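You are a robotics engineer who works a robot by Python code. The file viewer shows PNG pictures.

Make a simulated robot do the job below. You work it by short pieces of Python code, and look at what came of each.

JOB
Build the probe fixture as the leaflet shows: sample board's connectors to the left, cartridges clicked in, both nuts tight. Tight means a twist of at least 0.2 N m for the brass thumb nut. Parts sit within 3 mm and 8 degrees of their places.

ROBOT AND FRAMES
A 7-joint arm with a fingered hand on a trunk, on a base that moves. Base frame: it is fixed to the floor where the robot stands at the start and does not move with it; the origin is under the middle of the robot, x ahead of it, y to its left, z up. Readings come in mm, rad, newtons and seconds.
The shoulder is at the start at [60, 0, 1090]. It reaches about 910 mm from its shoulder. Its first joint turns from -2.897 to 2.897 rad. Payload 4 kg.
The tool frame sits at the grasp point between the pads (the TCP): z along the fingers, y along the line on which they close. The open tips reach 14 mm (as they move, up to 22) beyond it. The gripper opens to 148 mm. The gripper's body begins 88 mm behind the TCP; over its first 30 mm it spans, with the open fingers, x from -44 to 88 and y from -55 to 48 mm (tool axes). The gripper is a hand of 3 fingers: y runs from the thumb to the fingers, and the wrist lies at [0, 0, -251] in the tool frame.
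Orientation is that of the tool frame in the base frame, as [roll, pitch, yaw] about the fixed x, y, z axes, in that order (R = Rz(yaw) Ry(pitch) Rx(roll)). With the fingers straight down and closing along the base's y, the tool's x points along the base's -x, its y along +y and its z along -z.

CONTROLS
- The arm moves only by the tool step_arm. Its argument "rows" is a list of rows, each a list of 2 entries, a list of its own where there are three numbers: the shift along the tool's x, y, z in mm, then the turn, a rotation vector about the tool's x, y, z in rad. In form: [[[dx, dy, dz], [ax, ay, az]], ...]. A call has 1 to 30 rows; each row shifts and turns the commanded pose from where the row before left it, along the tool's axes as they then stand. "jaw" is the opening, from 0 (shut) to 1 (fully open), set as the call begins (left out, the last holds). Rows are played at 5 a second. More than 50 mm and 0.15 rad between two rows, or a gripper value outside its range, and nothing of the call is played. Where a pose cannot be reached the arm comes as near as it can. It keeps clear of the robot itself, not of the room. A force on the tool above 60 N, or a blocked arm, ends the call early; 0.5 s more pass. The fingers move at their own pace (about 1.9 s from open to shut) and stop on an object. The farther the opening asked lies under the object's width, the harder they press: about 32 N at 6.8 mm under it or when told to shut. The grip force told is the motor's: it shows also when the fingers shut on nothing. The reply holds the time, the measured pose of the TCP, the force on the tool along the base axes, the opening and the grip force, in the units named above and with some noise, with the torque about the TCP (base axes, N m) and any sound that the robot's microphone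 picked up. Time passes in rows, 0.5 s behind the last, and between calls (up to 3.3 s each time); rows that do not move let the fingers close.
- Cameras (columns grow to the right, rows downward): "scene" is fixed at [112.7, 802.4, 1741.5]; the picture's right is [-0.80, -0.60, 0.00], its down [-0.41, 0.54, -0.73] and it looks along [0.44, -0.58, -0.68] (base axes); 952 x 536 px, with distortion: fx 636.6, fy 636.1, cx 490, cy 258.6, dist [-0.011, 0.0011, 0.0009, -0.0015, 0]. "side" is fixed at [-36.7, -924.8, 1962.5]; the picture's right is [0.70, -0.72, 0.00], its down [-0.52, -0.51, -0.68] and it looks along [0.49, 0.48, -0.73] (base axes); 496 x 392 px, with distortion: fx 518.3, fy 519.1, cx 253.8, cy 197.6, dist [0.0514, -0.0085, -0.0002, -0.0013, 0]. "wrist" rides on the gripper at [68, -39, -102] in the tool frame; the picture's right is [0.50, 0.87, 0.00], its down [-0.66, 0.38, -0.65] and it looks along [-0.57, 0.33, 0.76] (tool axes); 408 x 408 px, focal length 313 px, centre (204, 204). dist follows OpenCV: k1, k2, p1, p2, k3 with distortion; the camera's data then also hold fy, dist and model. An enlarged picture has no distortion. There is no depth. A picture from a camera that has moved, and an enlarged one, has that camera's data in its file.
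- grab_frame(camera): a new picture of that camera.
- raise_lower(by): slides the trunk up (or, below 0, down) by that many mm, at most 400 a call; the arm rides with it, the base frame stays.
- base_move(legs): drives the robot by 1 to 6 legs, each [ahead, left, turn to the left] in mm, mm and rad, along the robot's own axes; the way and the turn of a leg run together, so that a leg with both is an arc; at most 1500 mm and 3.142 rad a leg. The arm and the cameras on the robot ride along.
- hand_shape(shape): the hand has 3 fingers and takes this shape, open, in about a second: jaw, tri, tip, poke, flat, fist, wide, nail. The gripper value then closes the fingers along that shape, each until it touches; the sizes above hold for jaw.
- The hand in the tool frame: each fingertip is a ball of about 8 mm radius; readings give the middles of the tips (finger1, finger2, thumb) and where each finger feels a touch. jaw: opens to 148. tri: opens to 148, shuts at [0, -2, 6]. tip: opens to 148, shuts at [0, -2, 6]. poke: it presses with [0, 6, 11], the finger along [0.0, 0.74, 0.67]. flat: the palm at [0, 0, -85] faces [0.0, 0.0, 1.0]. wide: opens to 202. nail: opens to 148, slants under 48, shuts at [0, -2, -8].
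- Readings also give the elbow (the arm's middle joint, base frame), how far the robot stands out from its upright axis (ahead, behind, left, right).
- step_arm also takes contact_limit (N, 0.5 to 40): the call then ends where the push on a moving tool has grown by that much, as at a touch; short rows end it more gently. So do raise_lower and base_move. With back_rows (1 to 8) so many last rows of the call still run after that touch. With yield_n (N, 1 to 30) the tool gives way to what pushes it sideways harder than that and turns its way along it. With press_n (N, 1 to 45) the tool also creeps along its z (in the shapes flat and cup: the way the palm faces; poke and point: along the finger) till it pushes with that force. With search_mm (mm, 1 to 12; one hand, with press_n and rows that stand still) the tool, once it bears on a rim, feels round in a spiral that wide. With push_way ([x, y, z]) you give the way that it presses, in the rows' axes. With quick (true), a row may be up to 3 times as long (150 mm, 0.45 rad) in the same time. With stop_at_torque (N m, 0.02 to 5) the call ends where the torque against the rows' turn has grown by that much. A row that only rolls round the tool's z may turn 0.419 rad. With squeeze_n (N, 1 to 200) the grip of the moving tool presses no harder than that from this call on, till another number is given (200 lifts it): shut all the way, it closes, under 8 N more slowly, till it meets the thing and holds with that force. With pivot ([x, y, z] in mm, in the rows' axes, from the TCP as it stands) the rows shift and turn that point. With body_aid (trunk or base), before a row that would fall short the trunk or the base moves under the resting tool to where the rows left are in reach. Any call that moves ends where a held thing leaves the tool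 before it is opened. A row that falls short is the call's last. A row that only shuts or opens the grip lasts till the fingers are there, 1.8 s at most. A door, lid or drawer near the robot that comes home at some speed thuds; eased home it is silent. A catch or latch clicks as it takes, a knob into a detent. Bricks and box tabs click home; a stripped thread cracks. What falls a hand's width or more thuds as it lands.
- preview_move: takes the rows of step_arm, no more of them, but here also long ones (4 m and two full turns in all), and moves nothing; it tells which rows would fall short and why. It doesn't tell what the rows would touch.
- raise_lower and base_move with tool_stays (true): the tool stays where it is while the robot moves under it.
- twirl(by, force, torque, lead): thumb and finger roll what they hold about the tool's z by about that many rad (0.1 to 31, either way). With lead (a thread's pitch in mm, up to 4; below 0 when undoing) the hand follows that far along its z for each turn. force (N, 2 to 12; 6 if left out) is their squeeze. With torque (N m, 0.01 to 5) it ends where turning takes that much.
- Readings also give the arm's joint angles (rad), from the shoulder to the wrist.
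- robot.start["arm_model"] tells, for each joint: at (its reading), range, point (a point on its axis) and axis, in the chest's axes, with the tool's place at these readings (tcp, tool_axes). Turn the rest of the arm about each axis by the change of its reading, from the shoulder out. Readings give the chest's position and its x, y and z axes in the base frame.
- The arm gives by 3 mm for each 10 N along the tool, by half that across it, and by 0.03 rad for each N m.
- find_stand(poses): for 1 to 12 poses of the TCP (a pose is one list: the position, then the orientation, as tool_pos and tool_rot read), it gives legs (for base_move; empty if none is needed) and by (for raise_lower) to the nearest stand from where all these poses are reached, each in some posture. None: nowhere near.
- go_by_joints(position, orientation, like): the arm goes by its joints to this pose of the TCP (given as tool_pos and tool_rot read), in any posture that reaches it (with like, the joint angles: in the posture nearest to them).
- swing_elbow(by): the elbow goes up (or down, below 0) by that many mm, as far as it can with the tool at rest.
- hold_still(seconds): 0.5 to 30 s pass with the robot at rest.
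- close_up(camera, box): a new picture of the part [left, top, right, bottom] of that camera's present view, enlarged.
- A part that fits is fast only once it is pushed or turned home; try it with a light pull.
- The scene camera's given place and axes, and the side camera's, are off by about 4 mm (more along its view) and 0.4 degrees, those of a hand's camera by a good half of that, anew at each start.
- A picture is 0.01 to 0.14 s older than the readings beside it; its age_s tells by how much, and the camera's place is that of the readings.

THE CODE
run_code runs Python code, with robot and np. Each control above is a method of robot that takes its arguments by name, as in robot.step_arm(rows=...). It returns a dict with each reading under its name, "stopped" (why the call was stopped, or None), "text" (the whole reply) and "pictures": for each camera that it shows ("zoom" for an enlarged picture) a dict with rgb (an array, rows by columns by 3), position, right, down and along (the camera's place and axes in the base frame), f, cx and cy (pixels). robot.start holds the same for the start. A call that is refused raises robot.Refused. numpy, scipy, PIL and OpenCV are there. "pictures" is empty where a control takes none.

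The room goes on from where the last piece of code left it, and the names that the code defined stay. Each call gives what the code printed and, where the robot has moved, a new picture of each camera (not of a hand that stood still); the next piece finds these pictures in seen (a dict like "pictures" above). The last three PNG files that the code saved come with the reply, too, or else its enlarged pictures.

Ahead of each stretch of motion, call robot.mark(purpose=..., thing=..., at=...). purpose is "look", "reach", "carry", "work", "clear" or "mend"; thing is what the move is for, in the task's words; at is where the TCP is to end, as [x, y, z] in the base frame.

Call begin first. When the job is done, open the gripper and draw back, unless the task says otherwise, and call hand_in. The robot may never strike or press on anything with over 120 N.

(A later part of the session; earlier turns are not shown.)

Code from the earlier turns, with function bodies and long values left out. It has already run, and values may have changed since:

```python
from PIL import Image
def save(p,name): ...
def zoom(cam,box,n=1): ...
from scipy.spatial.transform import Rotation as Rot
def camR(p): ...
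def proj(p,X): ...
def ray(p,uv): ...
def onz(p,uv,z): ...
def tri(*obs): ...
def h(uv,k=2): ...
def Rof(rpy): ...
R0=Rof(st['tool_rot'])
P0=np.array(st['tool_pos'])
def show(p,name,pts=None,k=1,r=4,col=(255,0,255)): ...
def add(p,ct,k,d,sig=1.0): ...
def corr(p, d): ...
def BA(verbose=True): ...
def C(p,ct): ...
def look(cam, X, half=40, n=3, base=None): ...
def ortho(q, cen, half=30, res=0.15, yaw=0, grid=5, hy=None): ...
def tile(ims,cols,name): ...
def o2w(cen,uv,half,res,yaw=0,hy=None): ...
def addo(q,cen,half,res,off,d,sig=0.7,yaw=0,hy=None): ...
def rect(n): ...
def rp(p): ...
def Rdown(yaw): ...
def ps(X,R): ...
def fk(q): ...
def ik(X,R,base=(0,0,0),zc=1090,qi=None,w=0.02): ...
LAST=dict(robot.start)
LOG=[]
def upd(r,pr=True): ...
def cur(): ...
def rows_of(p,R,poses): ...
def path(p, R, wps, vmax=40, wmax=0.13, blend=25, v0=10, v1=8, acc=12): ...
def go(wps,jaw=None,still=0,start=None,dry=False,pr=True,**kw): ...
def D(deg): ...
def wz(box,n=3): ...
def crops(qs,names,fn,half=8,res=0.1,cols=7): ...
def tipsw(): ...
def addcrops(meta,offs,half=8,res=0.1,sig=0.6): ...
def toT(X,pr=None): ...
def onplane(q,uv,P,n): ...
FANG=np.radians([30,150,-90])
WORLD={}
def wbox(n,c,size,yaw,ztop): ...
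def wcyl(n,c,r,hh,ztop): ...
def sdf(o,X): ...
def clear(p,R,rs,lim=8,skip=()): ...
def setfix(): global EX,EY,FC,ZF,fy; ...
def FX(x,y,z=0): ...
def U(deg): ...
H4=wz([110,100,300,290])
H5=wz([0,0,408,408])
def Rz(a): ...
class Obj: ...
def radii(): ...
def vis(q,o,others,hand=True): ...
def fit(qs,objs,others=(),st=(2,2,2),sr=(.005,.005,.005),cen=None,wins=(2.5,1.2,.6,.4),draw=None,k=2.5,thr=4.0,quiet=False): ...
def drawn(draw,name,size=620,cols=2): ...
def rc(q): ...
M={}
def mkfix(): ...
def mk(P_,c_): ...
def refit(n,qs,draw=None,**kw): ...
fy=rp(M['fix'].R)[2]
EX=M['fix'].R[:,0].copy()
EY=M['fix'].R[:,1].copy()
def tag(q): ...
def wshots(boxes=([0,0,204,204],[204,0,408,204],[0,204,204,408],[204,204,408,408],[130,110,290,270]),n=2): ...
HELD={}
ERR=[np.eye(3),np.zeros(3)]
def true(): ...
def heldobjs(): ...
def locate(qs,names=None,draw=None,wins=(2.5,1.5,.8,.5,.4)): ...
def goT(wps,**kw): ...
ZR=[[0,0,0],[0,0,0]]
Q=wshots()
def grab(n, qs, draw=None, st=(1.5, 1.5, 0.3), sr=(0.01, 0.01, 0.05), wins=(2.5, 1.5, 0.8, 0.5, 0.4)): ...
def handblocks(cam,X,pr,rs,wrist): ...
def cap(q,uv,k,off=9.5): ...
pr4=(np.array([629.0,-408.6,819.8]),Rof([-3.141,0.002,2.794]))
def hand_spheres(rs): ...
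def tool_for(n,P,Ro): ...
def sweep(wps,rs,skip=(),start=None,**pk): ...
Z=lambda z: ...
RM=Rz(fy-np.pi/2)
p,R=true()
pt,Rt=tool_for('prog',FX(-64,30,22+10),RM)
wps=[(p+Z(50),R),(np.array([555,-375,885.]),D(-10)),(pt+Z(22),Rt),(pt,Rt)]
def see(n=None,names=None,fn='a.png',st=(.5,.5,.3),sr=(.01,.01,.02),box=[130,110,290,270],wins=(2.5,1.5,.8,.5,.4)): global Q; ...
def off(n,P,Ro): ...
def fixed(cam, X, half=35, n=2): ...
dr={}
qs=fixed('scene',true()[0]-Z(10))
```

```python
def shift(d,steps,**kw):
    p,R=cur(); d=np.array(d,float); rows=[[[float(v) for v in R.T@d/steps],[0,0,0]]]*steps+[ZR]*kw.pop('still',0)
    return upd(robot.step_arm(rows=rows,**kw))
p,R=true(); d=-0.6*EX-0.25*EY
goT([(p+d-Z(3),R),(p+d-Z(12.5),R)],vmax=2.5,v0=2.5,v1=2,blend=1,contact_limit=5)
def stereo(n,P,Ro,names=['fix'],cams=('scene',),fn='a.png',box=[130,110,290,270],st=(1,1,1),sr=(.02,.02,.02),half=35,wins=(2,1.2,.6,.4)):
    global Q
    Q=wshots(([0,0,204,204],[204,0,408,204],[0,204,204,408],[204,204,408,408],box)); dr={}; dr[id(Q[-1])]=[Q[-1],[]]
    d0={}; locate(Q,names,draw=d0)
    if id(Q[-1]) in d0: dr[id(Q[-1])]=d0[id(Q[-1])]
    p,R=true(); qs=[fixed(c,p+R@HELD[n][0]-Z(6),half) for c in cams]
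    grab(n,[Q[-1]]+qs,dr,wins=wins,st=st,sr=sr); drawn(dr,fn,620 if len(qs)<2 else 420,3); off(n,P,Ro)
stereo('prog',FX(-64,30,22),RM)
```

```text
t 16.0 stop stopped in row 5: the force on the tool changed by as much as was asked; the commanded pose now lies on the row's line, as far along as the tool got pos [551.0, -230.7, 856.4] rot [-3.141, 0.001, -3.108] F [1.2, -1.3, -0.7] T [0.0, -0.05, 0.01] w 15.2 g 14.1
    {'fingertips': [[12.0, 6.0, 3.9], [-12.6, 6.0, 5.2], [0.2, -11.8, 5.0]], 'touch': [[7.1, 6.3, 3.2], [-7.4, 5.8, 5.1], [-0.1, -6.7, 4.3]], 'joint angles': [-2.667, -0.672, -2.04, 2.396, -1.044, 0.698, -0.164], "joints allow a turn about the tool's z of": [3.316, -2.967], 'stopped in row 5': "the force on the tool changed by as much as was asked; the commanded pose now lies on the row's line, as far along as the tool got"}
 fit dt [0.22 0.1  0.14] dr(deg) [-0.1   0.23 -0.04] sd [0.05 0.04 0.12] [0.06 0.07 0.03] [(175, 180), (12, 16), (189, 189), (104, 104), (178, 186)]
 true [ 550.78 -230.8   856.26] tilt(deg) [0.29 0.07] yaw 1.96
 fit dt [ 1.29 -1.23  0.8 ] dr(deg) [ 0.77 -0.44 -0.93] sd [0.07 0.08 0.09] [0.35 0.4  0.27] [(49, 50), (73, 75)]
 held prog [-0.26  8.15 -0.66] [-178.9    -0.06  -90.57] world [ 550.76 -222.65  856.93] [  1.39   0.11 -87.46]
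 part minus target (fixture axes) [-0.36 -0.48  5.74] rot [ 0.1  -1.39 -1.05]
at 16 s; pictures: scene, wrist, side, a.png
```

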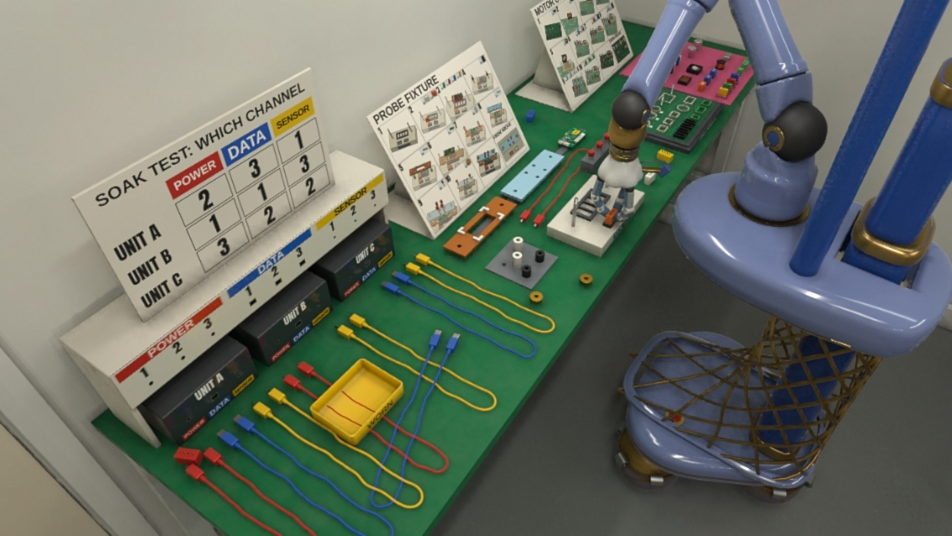

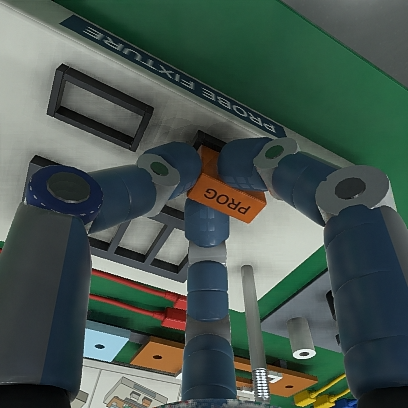

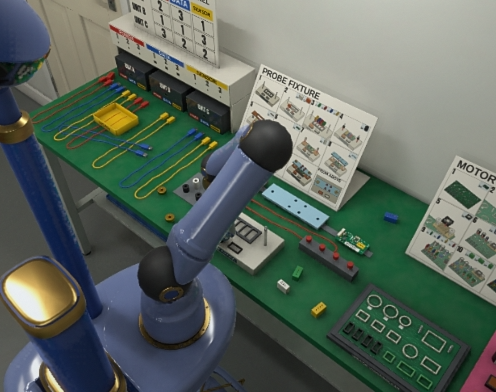

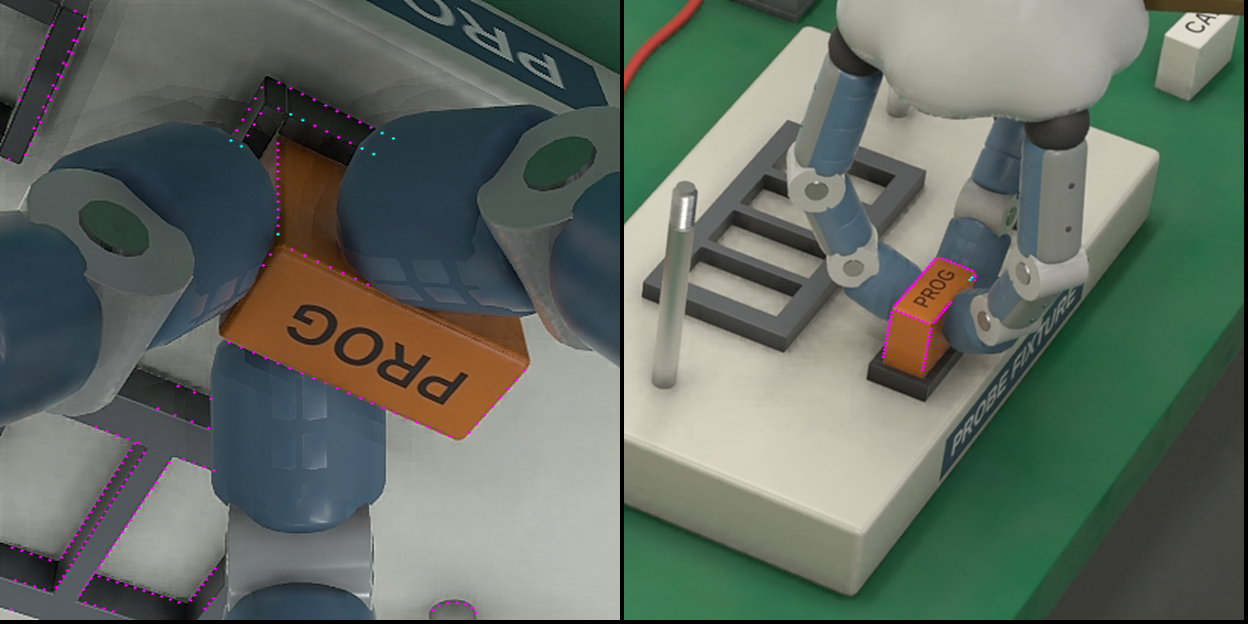

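```python
w_=robot.start['pictures']['wrist']; MT=(np.array(w_['position'])-P0)@R0; MR=R0.T@camR(w_).T; print(MT,MR.T)
w_=H4['raw']; print((np.array(w_['position'])-pr4[0])@pr4[1],(pr4[1].T@camR(w_).T).T)
def sync(raw=None):
    raw=raw or robot.grab_frame(camera='wrist')['pictures']['wrist']
    Rc=camR(raw).T; U_,_,V_=np.linalg.svd(Rc@MR.T); R=U_@V_; p=np.array(raw['position'])-R@MT
    d=p-cur()[0]
    if np.linalg.norm(d)>0.35: print(' (pose moved since reply by',d,')')
    LAST['tool_pos']=list(p); LAST['tool_rot']=list(rp(R))
_ws=wshots
def wshots(*a,**k): sync(); return _ws(*a,**k)
stereo('prog',FX(-64,30,22),RM)
pt,Rt=tool_for('prog',FX(-64,30,22+5.9),RM); print(pt-true()[0])
goT([(pt,Rt)],vmax=2,v0=2,v1=2)
r=upd(robot.step_arm(rows=[ZR]*5,press_n=12,search_mm=2))
stereo('prog',FX(-64,30,22),RM)
```

```text
[  66.67  -37.18 -101.42] [[ 0.5   0.87 -0.  ]
 [-0.66  0.38 -0.65]
 [-0.56  0.33  0.76]]
[  68.39  -38.53 -103.01] [[ 0.5   0.87 -0.  ]
 [-0.66  0.38 -0.65]
 [-0.57  0.33  0.76]]
 (pose moved since reply by [-0.65 -3.19  0.72] )
 fit dt [0.13 0.15 0.39] dr(deg) [-0.19  0.3  -0.1 ] sd [0.05 0.05 0.13] [0.07 0.07 0.04] [(159, 163), (11, 11), (203, 205), (103, 104), (169, 171)]
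 true [ 550.23 -234.04  856.73] tilt(deg) [0.51 0.18] yaw 2.05
 fit dt [ 1.28  0.4  -1.51] dr(deg) [-0.95 -0.61 -0.95] sd [0.14 0.2  0.21] [0.78 0.41 0.54] [(33, 51), (64, 79)]
 held prog [-1.55  8.5   0.85] [-178.33    0.92  -89.63] world [ 551.48 -225.49  855.92] [  2.19  -0.76 -88.33]
 part minus target (fixture axes) [ 0.19 -3.36  4.74] rot [-0.79 -2.18 -1.9 ]
[-0.08  3.29  1.11]
t 16.7 stop None pos [550.2, -229.4, 859.2] rot [3.137, -0.037, -3.077] F [1.4, -5.9, 0.8] T [-0.17, -0.02, -0.04] w 15.2 g 13.9
    {'fingertips': [[10.7, 5.4, 5.0], [-12.6, 6.0, 5.2], [0.2, -11.8, 5.0]], 'touch': [[6.0, 6.9, 4.1], [-7.9, 6.3, 5.2], [0.4, -6.7, 5.5]], 'joint angles': [-2.649, -0.71, -2.014, 2.36, -0.997, 0.749, -0.248], "joints allow a turn about the tool's z of": [3.491, -2.967]}
t 19.7 stop stopped in row 5: it sank and bears again, or is held from two sides; the commanded pose is now the measured one pos [551.8, -234.0, 852.0] rot [3.034, -0.041, -3.071] F [0.5, -1.2, 3.7] T [0.0, 0.0, 0.0] w 14.4 g 13.8
    {'mean force': [1.31, -5.16, 7.25], 'fingertips': [[12.3, 7.3, 5.7], [-12.0, 6.7, 4.1], [-0.4, -11.8, 4.6]], 'touch': [[6.3, 7.4, 4.7], [-7.0, 7.0, 5.1], [-0.3, -6.4, 4.3]], 'joint angles': [-2.541, -0.75, -2.0, 2.391, -1.023, 0.665, -0.314], "joints allow a turn about the tool's z of": [3.665, -2.967], 'the tool went since the first touch': [0.6, -3.8, -6.3], 'heard': 'snap', 'stopped in row 5': 'it sank and bears again, or is held from two sides; the commanded pose is now the measured one'}
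 (pose moved since reply by [-0.21 -2.12  1.96] )
 fit dt [-0.05 -0.33  2.13] dr(deg) [-0.12  0.11 -0.14] sd [0.05 0.04 0.12] [0.07 0.07 0.03] [(136, 138), (9, 10), (225, 229), (102, 106), (146, 148)]
 true [ 551.64 -235.79  851.83] tilt(deg) [-2.61  6.  ] yaw 3.86
 fit dt [ 0.61  0.11 -1.38] dr(deg) [-0.33 -0.58  1.25] sd [0.09 0.14 0.13] [0.51 0.49 0.35] [(32, 44), (67, 72)]
 held prog [-2.22  8.42  2.21] [-177.91    1.34  -90.9 ] world [ 553.19 -227.05  850.46] [ -0.01   4.86 -85.18]
 part minus target (fixture axes) [ 1.79 -5.03 -0.72] rot [4.86 0.06 1.24]
at 20 s; pictures: scene, wrist, side, a.png
```

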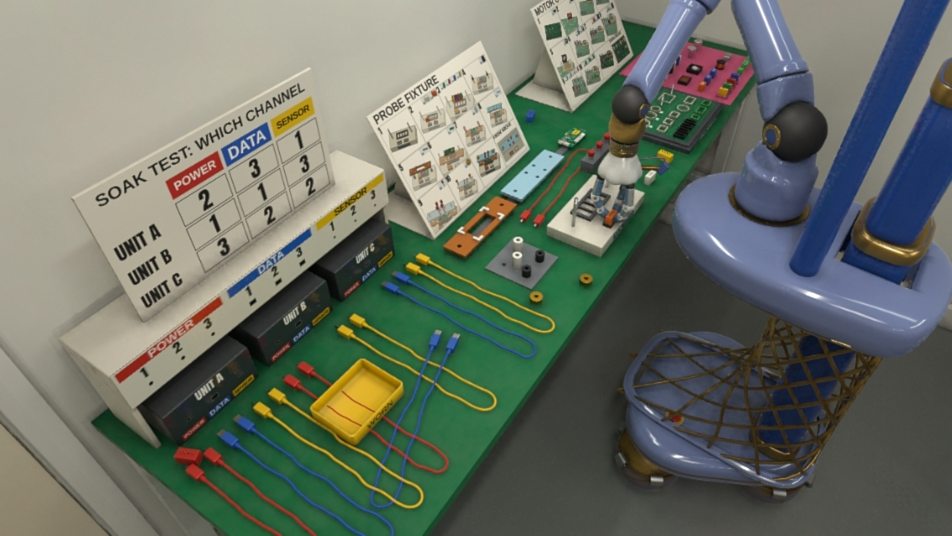

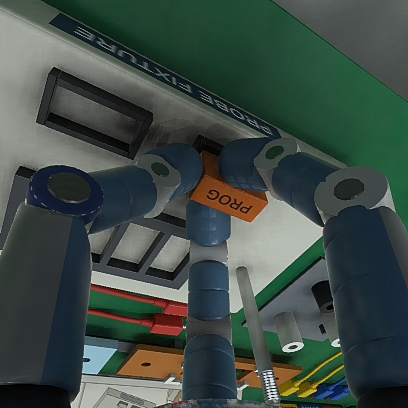

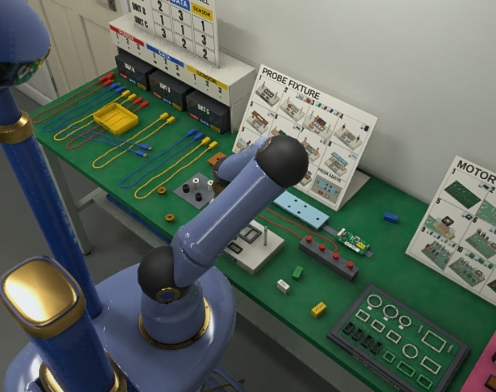

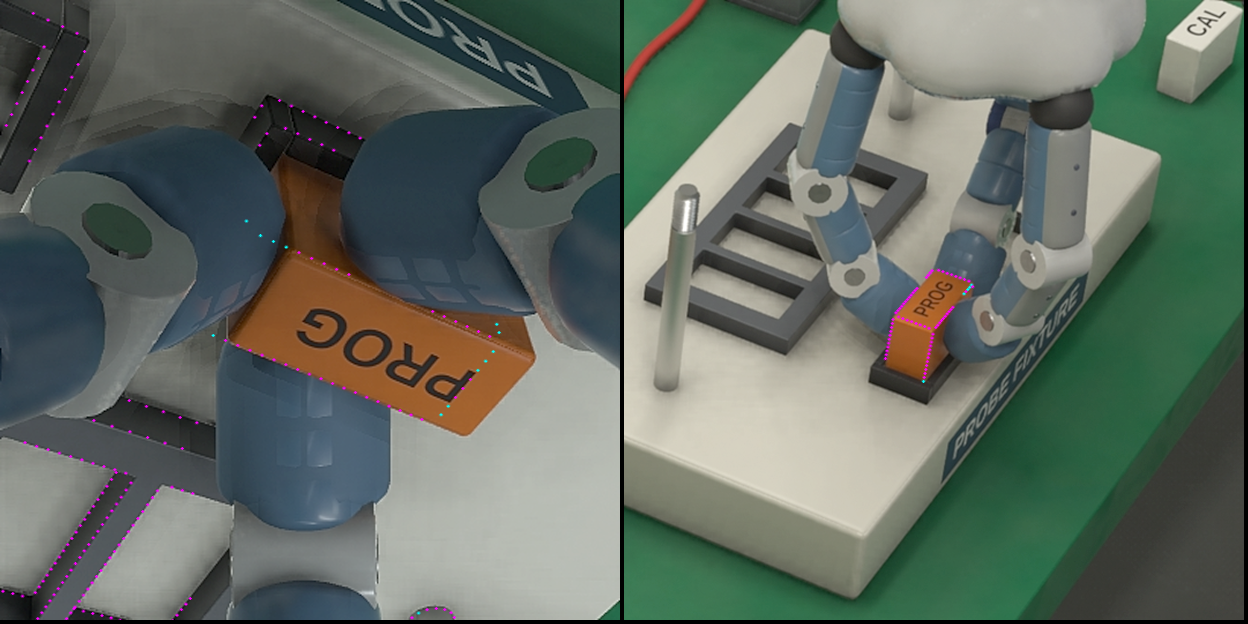

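```python
MT=np.array([68,-39,-102.]); a_=np.array([-.5652,.3263,.7577]); r_=np.array([.5,.8660,0]); MR=np.array([r_,np.cross(a_,r_),a_]).T
LAST['tool_pos']=LOG[-1]['tool_pos']; LAST['tool_rot']=LOG[-1]['tool_rot']
HELD['prog']=(np.array([0.3,9.2,0.]),Rof(np.radians([180,0,-91])))
stereo('prog',FX(-64,30,22),RM,sr=(.06,.06,.03),st=(2,2,2),half=25,wins=(2.5,2,1.2,.6,.4))
print(LOG[-1]['text'])
```

```text
(pose moved since reply by [0.66 0.04 1.45] )
 fit dt [ 0.09 -0.29  1.89] dr(deg) [-0.09  0.07 -0.09] sd [0.05 0.04 0.1 ] [0.06 0.07 0.03] [(156, 160), (11, 14), (225, 226), (106, 106), (154, 161)]
 true [ 552.37 -233.67  851.57] tilt(deg) [-2.79  6.05] yaw 3.84
 fit dt [0.16 1.12 0.32] dr(deg) [-2.95 -1.53 -0.82] sd [0.07 0.08 0.09] [0.37 0.42 0.25] [(48, 49), (70, 73)]
 held prog [ 0.08 10.34 -0.21] [-178.62    3.02  -90.16] world [ 551.62 -223.44  852.9 ] [ -0.97   3.22 -85.87]
 part minus target (fixture axes) [ 0.45 -1.33  1.72] rot [3.21 0.99 0.58]
time: 19.7
tool_pos: [551.8, -234.0, 852.0]
tool_rot: [3.034, -0.041, -3.071]
wrist_force: [0.5, -1.2, 3.7]
mean force: [1.31, -5.16, 7.25]
ft_torque: [0.0, 0.0, 0.0]
gripper_width: 14.4
grip_force: 13.8
shape: jaw
fingertips: [[12.3, 7.3, 5.7], [-12.0, 6.7, 4.1], [-0.4, -11.8, 4.6]]
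touch: [[6.3, 7.4, 4.7], [-7.0, 7.0, 5.1], [-0.3, -6.4, 4.3]]
joint angles: [-2.541, -0.75, -2.0, 2.391, -1.023, 0.665, -0.314]
elbow: [491.1, -483.1, 1325.1]
joints allow a turn about the tool's z of: [3.665, -2.967]
the tool went since the first touch: [0.6, -3.8, -6.3]
trunk travel left (down, up): [-525.0, 65.0]
robot x, y, heading: [216.5, -376.7, -0.004]
stands out: [395.0, 351.0, 308.0, 307.0]
chest position: [217.6, -374.0, 1090.5]
chest axes: [[1.0, -0.0014, 0.0001], [0.0014, 1.0, 0.0002], [-0.0001, -0.0002, 1.0]]
heard: snap
stopped in row 5: it sank and bears again, or is held from two sides; the commanded pose is now the measured one
at 20 s; pictures: a.png
```

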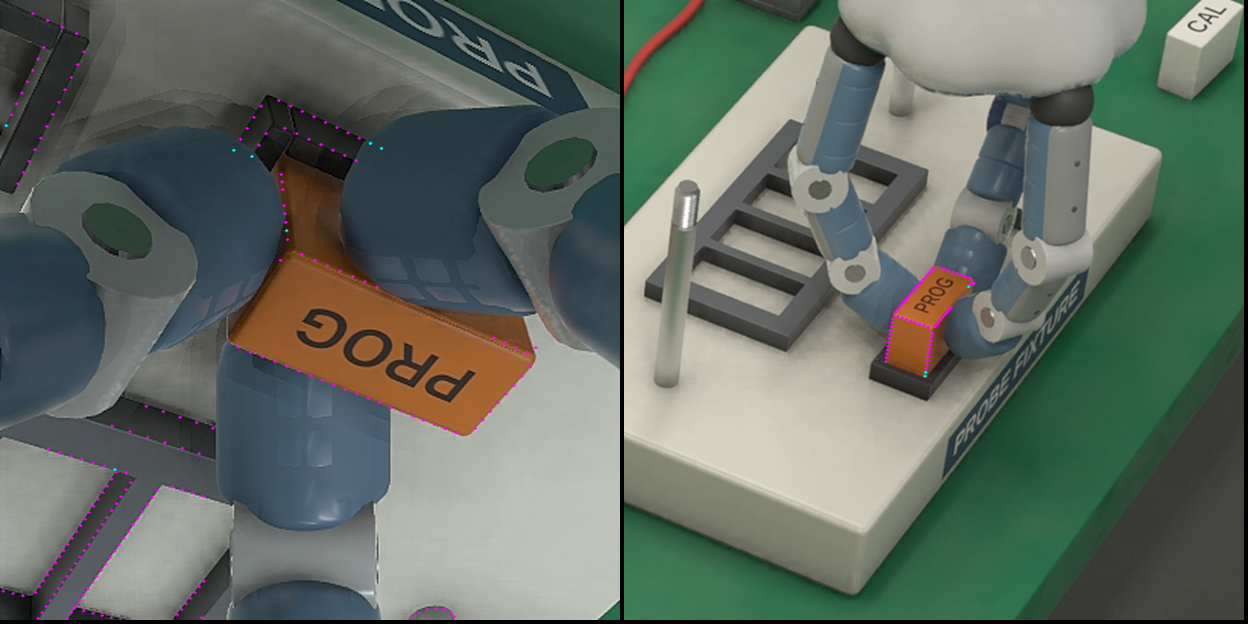

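```python
robot.mark(purpose='work',thing='orange PROG module',at=[551.5,-231.5,850.5])
p,R=true(); rv=Rot.from_matrix(R.T@D(3.0)).as_rotvec()*0.8
r=upd(robot.step_arm(rows=[[[0,0,0],[float(v) for v in rv/4]]]*4+[ZR]*3,press_n=12,pivot=[0,9.5,20]))
HELD['prog']=(np.array([0.1,9.8,-.5]),Rof(np.radians([180,1,-90.5])))
stereo('prog',FX(-64,30,22),RM,sr=(.04,.04,.03),st=(2,2,2),half=25,wins=(2.5,2,1.2,.6,.4))
```

```text
t 21.2 stop None pos [551.0, -232.0, 851.8] rot [3.124, -0.009, -3.082] F [2.1, -4.5, 10.5] T [0.05, 0.0, -0.01] w 14.9 g 13.9
    {'mean force': [1.17, -4.66, 10.99], 'fingertips': [[11.6, 6.8, 4.9], [-12.1, 5.6, 4.5], [-0.4, -11.8, 4.6]], 'touch': [[6.4, 6.6, 5.0], [-6.1, 6.3, 4.9], [0.1, -6.9, 5.4]], 'joint angles': [-2.656, -0.705, -2.046, 2.389, -1.063, 0.693, -0.194], "joints allow a turn about the tool's z of": [3.316, -2.967]}
 (pose moved since reply by [-0.8   0.8  -0.09] )
 fit dt [-1.57  0.56  1.2 ] dr(deg) [-0.    0.06 -0.09] sd [0.05 0.04 0.12] [0.06 0.07 0.03] [(162, 165), (7, 10), (221, 221), (90, 90), (140, 145)]
 true [ 551.77 -231.76  850.52] tilt(deg) [-0.51  1.12] yaw 3.43
 fit dt [ 0.01 -0.2   0.65] dr(deg) [-0.44 -0.98  0.19] sd [0.07 0.07 0.09] [0.35 0.43 0.26] [(50, 51), (67, 69)]
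 held prog [ 0.11  9.61 -1.15] [-179.06    1.51  -90.69] world [ 551.09 -222.19  851.86] [  0.52  -0.35 -85.87]
 part minus target (fixture axes) [-0.   -0.05  0.68] rot [-0.35 -0.52  0.55]
at 21 s; pictures: scene, wrist, side, a.png
```

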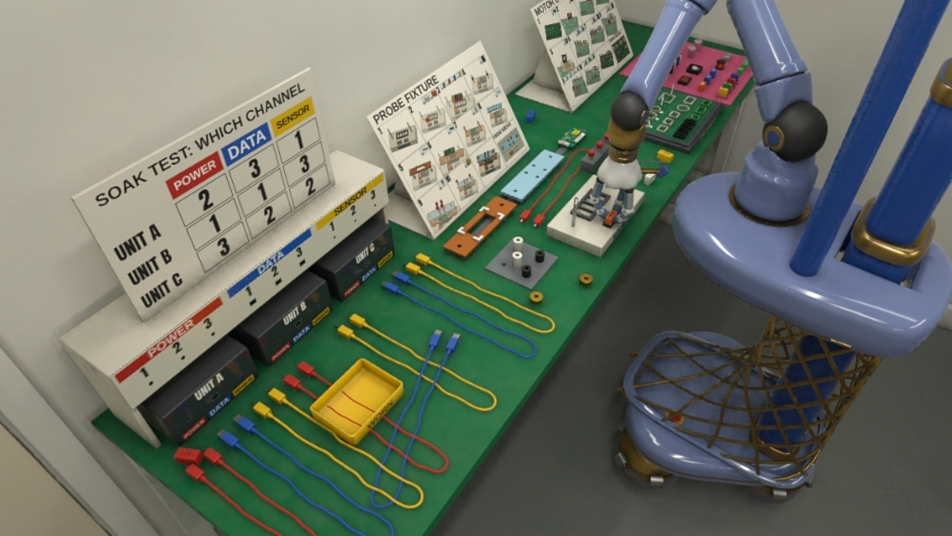

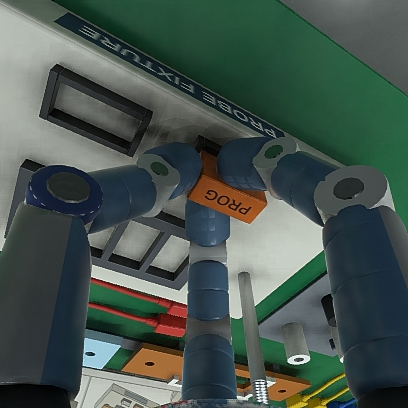

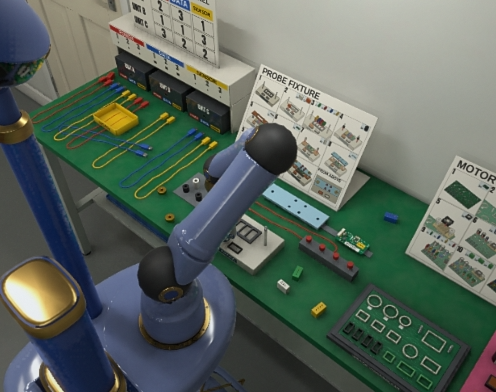

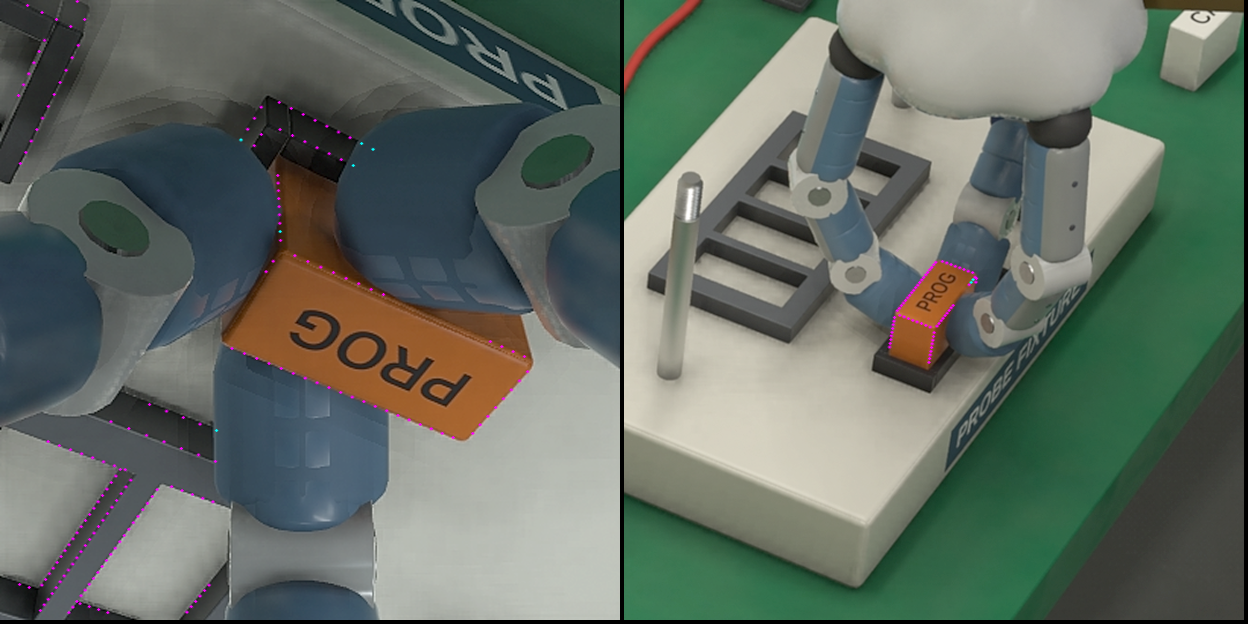

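```python
r=shift([0,0.5,3.8],3,still=2)
stereo('prog',FX(-64,30,22),RM,sr=(.04,.04,.03),st=(2,2,2),half=25,wins=(2.5,2,1.2,.6,.4))
```

```text
t 22.3 stop None pos [551.3, -231.0, 851.3] rot [3.124, -0.012, -3.083] F [2.9, -3.4, 1.4] T [0.02, -0.01, -0.02] w 14.5 g 13.5
    {'mean force': [1.67, -3.78, 1.93], 'fingertips': [[11.6, 6.8, 4.9], [-12.1, 5.6, 4.5], [-0.2, -11.9, 5.4]], 'touch': [[7.0, 6.1, 4.3], [-7.4, 6.2, 5.5], [0.0, -6.8, 4.9]], 'joint angles': [-2.653, -0.703, -2.042, 2.389, -1.059, 0.696, -0.195], "joints allow a turn about the tool's z of": [3.316, -2.967]}
 (pose moved since reply by [ 0.4  -0.63  0.79] )
 fit dt [0.04 0.11 0.91] dr(deg) [-0.05  0.13 -0.1 ] sd [0.05 0.05 0.13] [0.06 0.07 0.03] [(165, 169), (10, 12), (208, 208), (90, 90), (144, 150)]
 true [ 551.66 -231.73  851.18] tilt(deg) [-0.56  1.05] yaw 3.43
 fit dt [ 0.01 -0.12 -0.61] dr(deg) [ 0.22 -0.31  0.21] sd [0.07 0.08 0.1 ] [0.39 0.41 0.25] [(53, 53), (71, 73)]
 held prog [ 0.1   9.48 -0.55] [-178.73    1.31  -90.9 ] world [ 550.99 -222.29  851.91] [  0.79  -0.22 -85.66]
 part minus target (fixture axes) [-0.1  -0.14  0.72] rot [-0.21 -0.79  0.76]
at 22 s; pictures: scene, wrist, side, a.png
```

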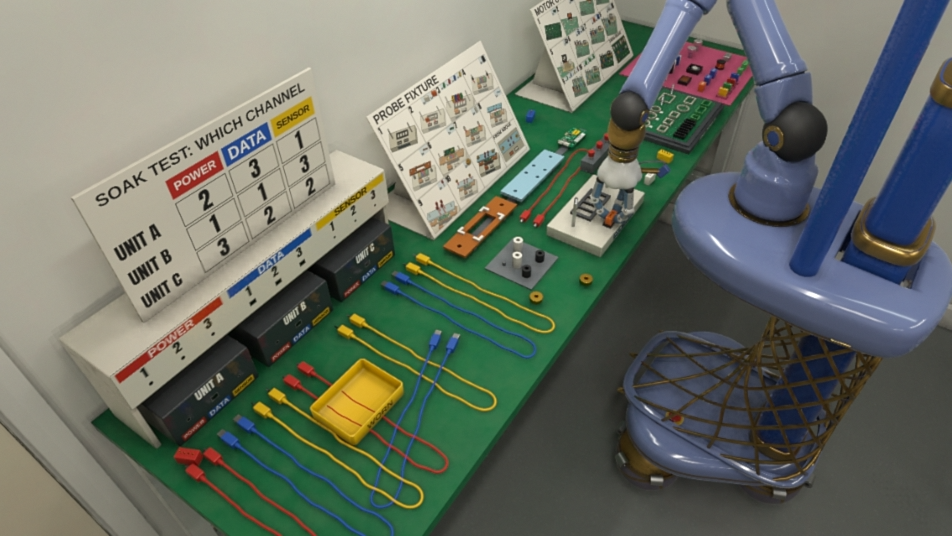

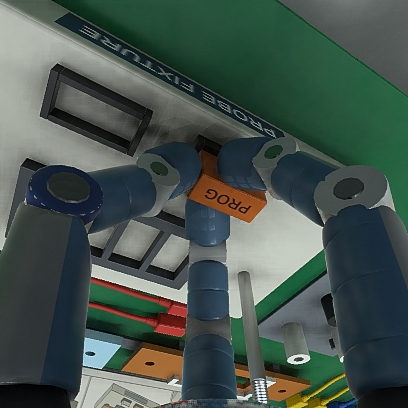

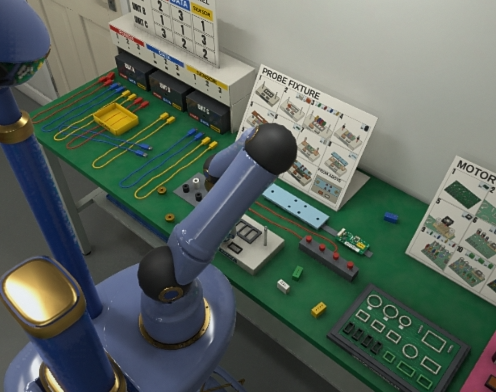

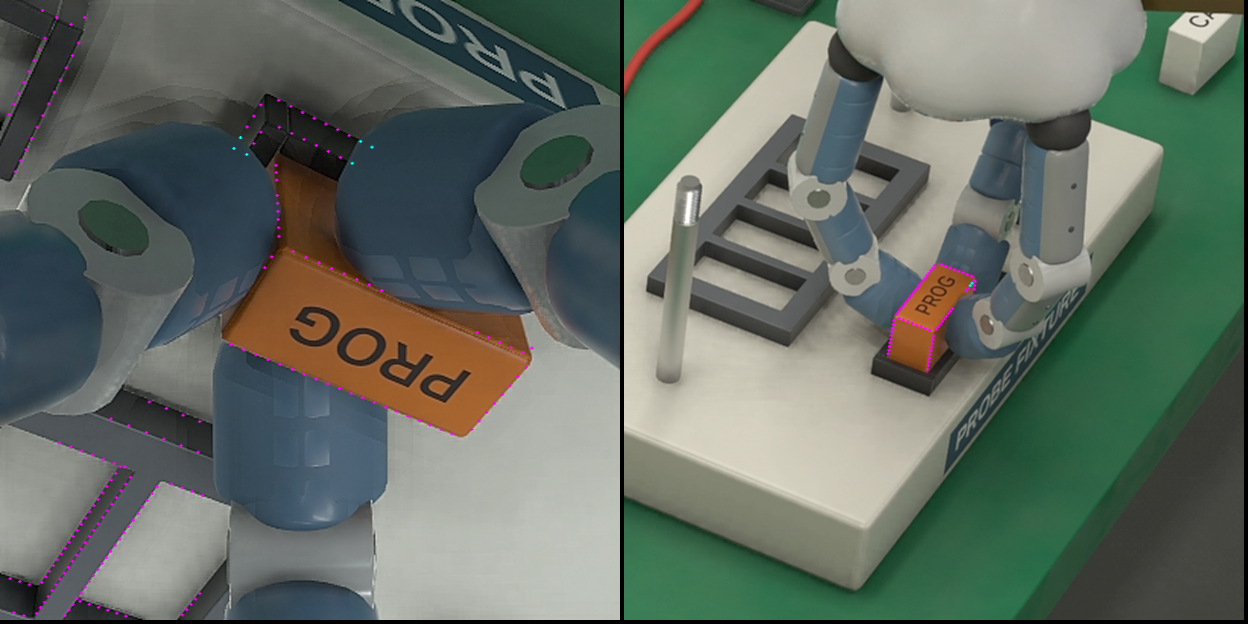

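```python
r=shift([-0.1,0.5,1.9],2,still=2)
stereo('prog',FX(-64,30,22),RM,sr=(.04,.04,.03),st=(2,2,2),half=25,wins=(2.5,2,1.2,.6,.4),fn='/tmp/x.png')
```

```text
t 23.2 stop None pos [550.5, -231.8, 853.3] rot [3.125, -0.012, -3.083] F [3.2, -4.7, -1.5] T [-0.03, -0.04, -0.01] w 14.1 g 14.4
    {'mean force': [3.36, -5.17, -1.83], 'fingertips': [[11.6, 6.8, 4.9], [-12.1, 5.6, 4.5], [-0.2, -11.9, 5.4]], 'touch': [[7.0, 5.9, 6.0], [-7.2, 6.5, 5.8], [-0.9, -7.3, 5.0]], 'joint angles': [-2.655, -0.7, -2.039, 2.391, -1.056, 0.698, -0.194], "joints allow a turn about the tool's z of": [3.316, -2.967]}
 fit dt [-0.7  -0.42  1.62] dr(deg) [-0.07  0.11 -0.09] sd [0.05 0.05 0.13] [0.07 0.07 0.03] [(162, 166), (11, 12), (210, 210), (90, 90), (152, 155)]
 true [ 551.28 -231.45  851.85] tilt(deg) [-0.53  0.99] yaw 3.41
 fit dt [ 0.03  0.02 -0.43] dr(deg) [-0.83 -0.52 -0.31] sd [0.07 0.08 0.1 ] [0.41 0.45 0.27] [(49, 50), (69, 71)]
 held prog [ 0.07  9.49 -0.11] [-178.26    2.18  -90.57] world [ 550.65 -221.98  852.14] [  1.28  -1.15 -86.  ]
 part minus target (fixture axes) [-0.43  0.19  0.95] rot [-1.14 -1.28  0.43]
at 23 s; pictures: scene, wrist, side, x.png
```

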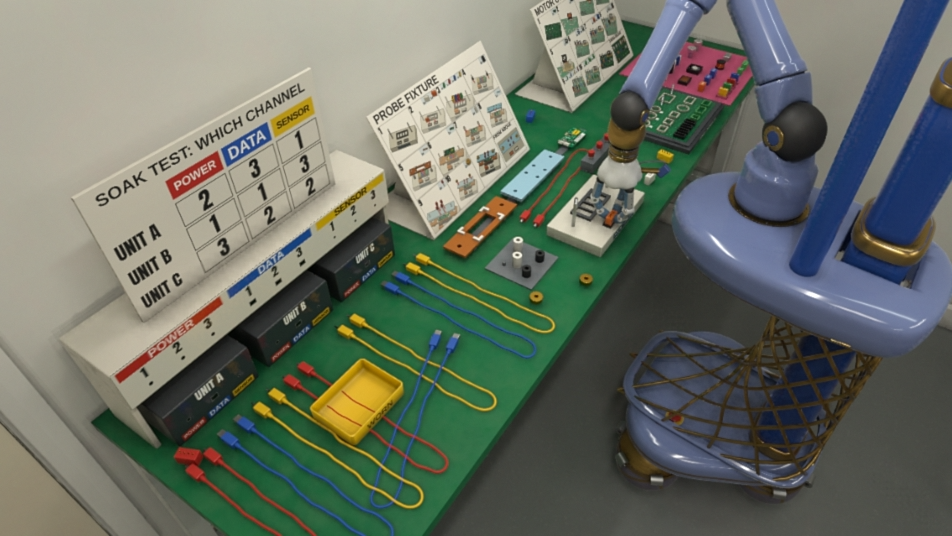

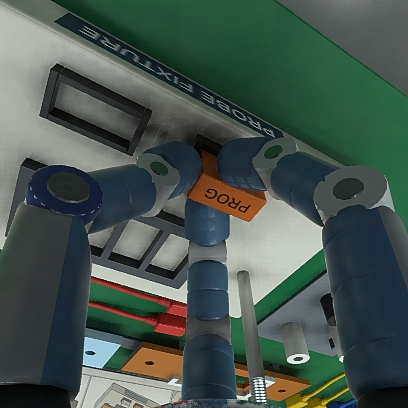

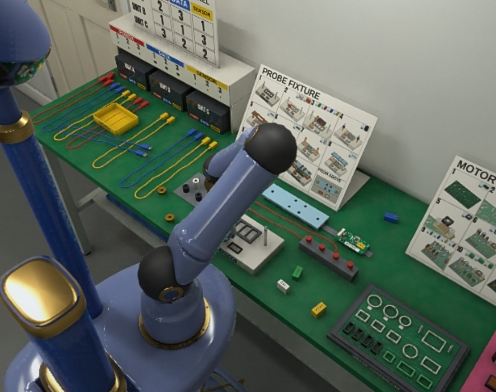

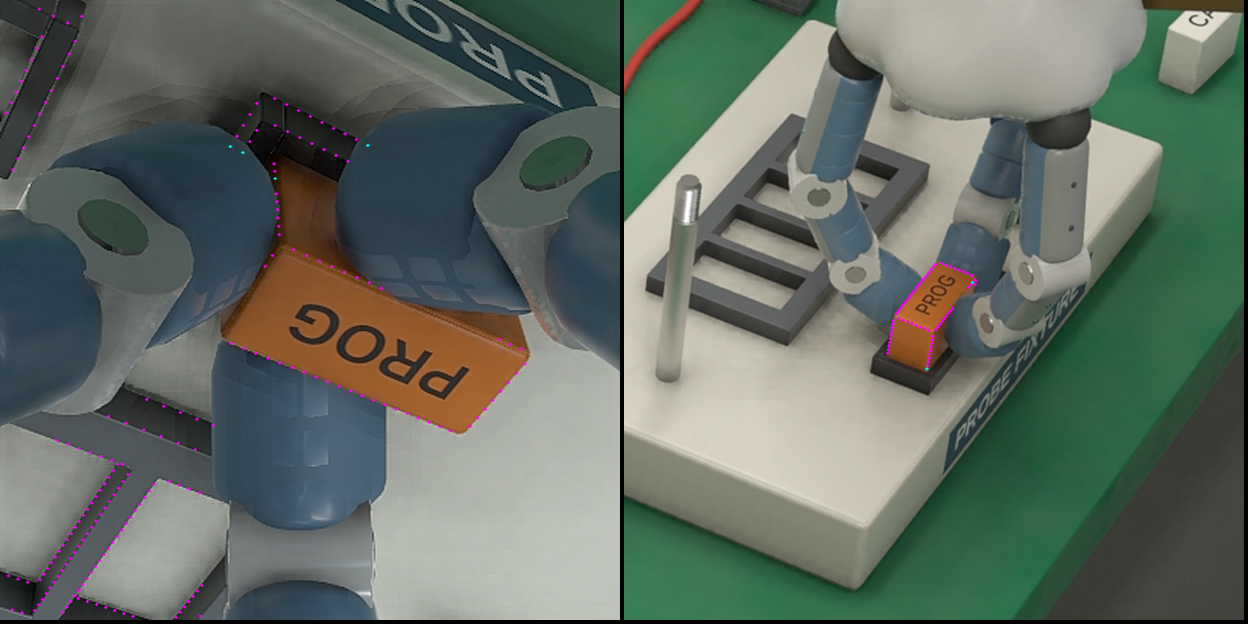

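```python
def release(n,P,Ro,size):
    M[n]=M[n].moved(P,Ro); HELD.pop(n,None)
    if size is not None: wbox(n,P,size,rp(Ro)[2],P[2])
p,R=true(); p=p+[0,0,0]
robot.mark(purpose='clear',thing='orange PROG module',at=[551.3,-231.5,875])
r=shift([0.4,-0.7,-0.7],1,still=2,jaw=0.185)
release('prog',FX(-64,30,22.6),RM,[32,14,22])
G=M['cal'].p+7.0*U(-91.2)+Z(1.3); GR=D(-1.2)
wps=[(p+Z(28),R),(np.array([552,-340,882.]),D(1)),(G+Z(48),GR),(G,GR)]
print(sweep(wps,21.7))
robot.mark(purpose='reach',thing='white CAL module',at=[float(v) for v in G])
go(wps,start=(p,R),v0=6,v1=3,acc=8,still=1,blend=22)
see(); p,R=true(); print('true-target',p-G,'module in tool',toT(M['cal'].p,(p,R)))
```

```text
t 24.3 stop None pos [549.1, -231.0, 851.6] rot [3.125, -0.013, -3.083] F [0.7, -0.4, 0.0] T [0.02, 0.03, -0.02] w 26.9 g 0.0
    {'mean force': [0.87, -1.45, 0.85], 'fingertips': [[17.7, 9.2, 4.7], [-18.4, 10.2, 6.2], [-0.5, -21.0, 5.6]], 'joint angles': [-2.655, -0.702, -2.039, 2.391, -1.056, 0.696, -0.194], "joints allow a turn about the tool's z of": [3.316, -2.967]}
{'sock1': (8.5, 'f2'), 'sock2': (10.2, 'th'), 'prog': (2.2, 'f2'), 'cal': (3.8, 'f2'), 'grn': (6.4, 'f2'), 'table': (9.8, 'f1')}
t 27.2 stop None pos [564.8, -458.0, 822.9] rot [-3.139, -0.001, 3.122] F [0.1, 0.5, -0.1] T [0.03, 0.01, -0.01] w 26.7 g 0.0
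    {'fingertips': [[19.0, 10.4, 6.1], [-19.0, 11.0, 6.1], [0.3, -21.8, 5.3]], 'joint angles': [-1.948, -0.771, -2.112, 2.429, -1.253, 0.681, -0.703], "joints allow a turn about the tool's z of": [4.014, -2.269]}
 (pose moved since reply by [-0.54 -0.37  1.33] )
 fit dt [ 0.39 -0.53  0.94] dr(deg) [-0.14 -0.06 -0.09] sd [0.1  0.06 0.14] [0.05 0.05 0.02] [(35, 37), (23, 23), (203, 225), (79, 85), (119, 123)]
 true [ 563.86 -457.84  823.29] tilt(deg) [0.06 0.11] yaw -1.01
true-target [-1.16  1.3  -0.21] module in tool [-1.2   5.72  1.1 ]
at 27 s; pictures: scene, wrist, side, a.png
```

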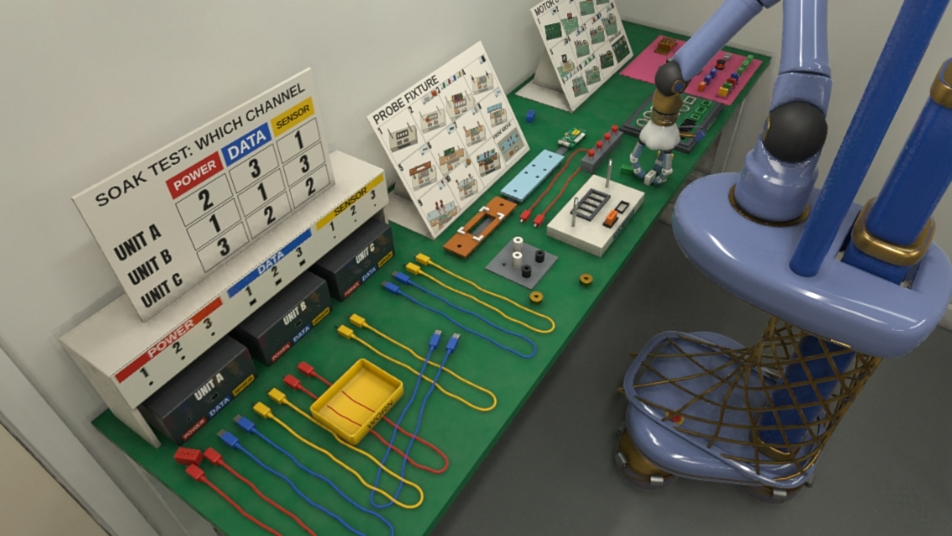

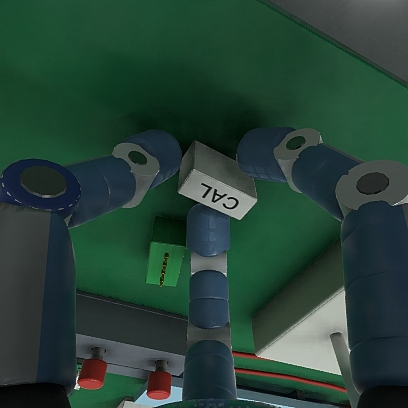

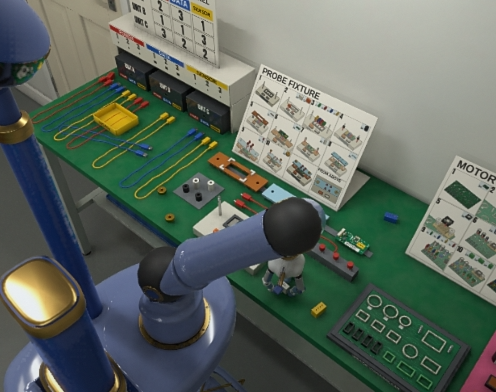

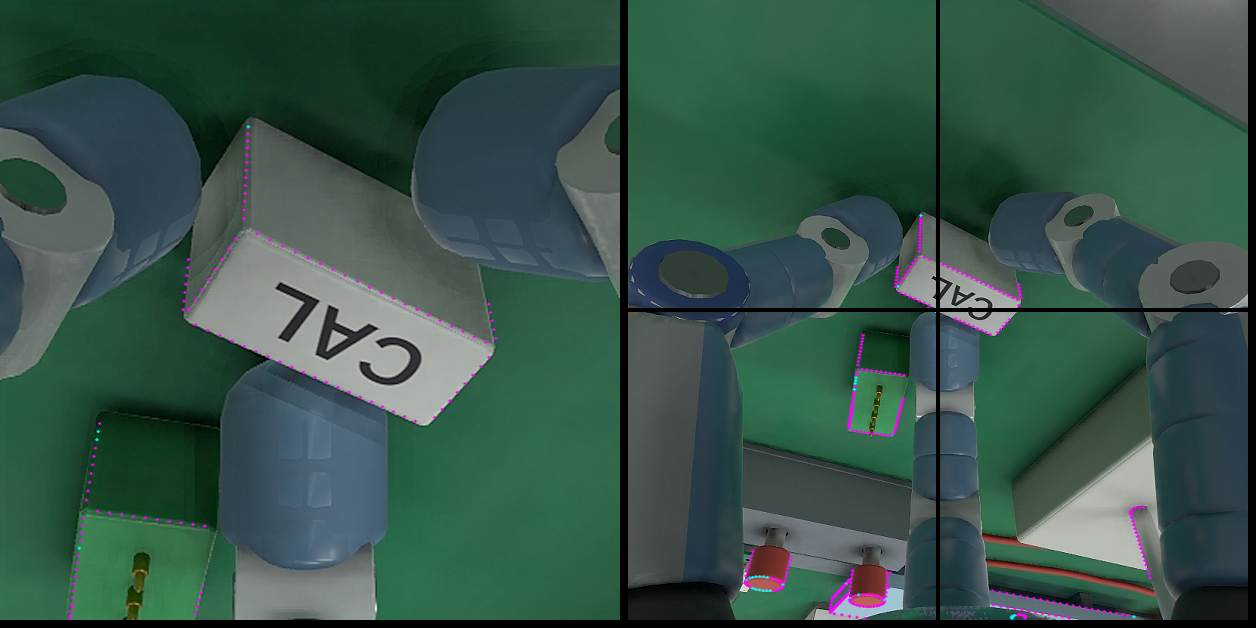

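```python
def close(G,GR,sq=7,n=4,**kw):
    p,R=true(); rows=rows_of(p,R,[(G,GR)])+[ZR]*(n-1)
    return upd(robot.step_arm(rows=rows,jaw=0,squeeze_n=sq,**kw))
close(G,GR)
HELD['cal']=(np.array([0,8.2,1.0]),Rof(np.radians([180,0,-90])))
see('cal',[n for n in M if n!='cal'],st=(1,1,.5),sr=(.01,.01,.03),fn='b.png')
HELD['cal']=(HELD['cal'][0]+[0,1.1,-1.0],HELD['cal'][1]); del WORLD['cal']
p,R=true(); pt,Rt=tool_for('cal',FX(-64,-30,22+10),RM)
wps=[(p+Z(52),R),(np.array([553,-370,888.]),D(1)),(pt+Z(22),Rt),(pt,Rt)]
print(sweep(wps,13))
assert 'touch' in LOG[-1] and LOG[-1]['gripper_width']>8
robot.mark(purpose='carry',thing='white CAL module',at=[float(v) for v in pt-Z(10)])
goT(wps,squeeze_n=14,v0=6,v1=3,acc=9,still=1)
stereo('cal',FX(-64,-30,22),RM,half=25); print('true-target',true()[0]-pt)
```

```text
t 28.4 stop None pos [564.0, -458.7, 823.6] rot [-3.139, 0.0, 3.114] F [0.4, -0.3, 0.1] T [0.01, -0.01, 0.04] w 14.7 g 6.4
    {'mean force': [0.17, -0.48, 0.21], 'fingertips': [[12.1, 6.3, 5.5], [-14.0, 7.4, 6.0], [0.4, -14.0, 4.9]], 'touch': [[6.9, 7.1, 6.3], [-6.9, 6.8, 5.9], [-0.1, -9.3, 4.6]], 'joint angles': [-1.948, -0.773, -2.114, 2.424, -1.25, 0.682, -0.702], "joints allow a turn about the tool's z of": [4.014, -2.269]}
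 (pose moved since reply by [ 2.06 -1.58  0.01] )
 fit dt [ 0.63 -0.87  0.56] dr(deg) [-0.07  0.06  0.08] sd [0.31 0.14 0.34] [0.06 0.1  0.04] [(189, 207), (37, 43), (36, 37)]
 true [ 565.43 -459.41  823.05] tilt(deg) [0.1 0. ] yaw -1.55
 fit dt [ 0.28 -0.19  0.63] dr(deg) [ 0.12 -0.47  0.72] sd [0.26 0.17 0.36] [0.39 0.46 0.34] [(51, 51)]
 held cal [-0.29  8.02  0.37] [-179.53   -0.13  -90.72] world [ 565.94 -451.41  822.68] [  0.57   0.14 -90.83]
{'sock2': (11.8, 'f2')}
t 31.0 stop None pos [554.2, -291.9, 862.5] rot [-3.137, -0.014, -3.096] F [-0.7, 0.0, 0.6] T [-0.03, 0.02, -0.01] w 14.3 g 14.1
    {'fingertips': [[11.6, 6.9, 5.0], [-11.8, 7.0, 5.2], [-0.1, -12.3, 5.5]], 'touch': [[6.4, 6.7, 5.2], [-7.2, 6.8, 5.6], [-0.4, -8.4, 4.9]], 'joint angles': [-2.421, -0.649, -1.984, 2.445, -1.025, 0.707, -0.365], "joints allow a turn about the tool's z of": [3.84, -2.793]}
 (pose moved since reply by [ 0.9   0.3  -0.39] )
 fit dt [ 0.25 -0.27  1.1 ] dr(deg) [-0.11  0.11 -0.14] sd [0.08 0.06 0.19] [0.07 0.08 0.04] [(13, 16), (16, 20), (168, 172), (284, 285), (261, 268)]
 true [ 554.85 -291.32  861.01] tilt(deg) [-0.62 -0.11] yaw 2.69
 fit dt [-0.8  -0.04  0.95] dr(deg) [-1.26  0.58 -0.62] sd [0.07 0.09 0.11] [0.42 0.36 0.31] [(46, 55), (78, 79)]
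 held cal [ 0.53  9.12 -1.57] [179.82   1.09 -90.09] world [ 553.91 -282.24  862.57] [ -0.8   -1.16 -87.21]
 part minus target (fixture axes) [-0.94 -0.15 11.39] rot [-1.16  0.81 -0.8 ]
true-target [-0.16 -0.17  0.43]
at 31 s; pictures: scene, wrist, side, b.png, a.png
```

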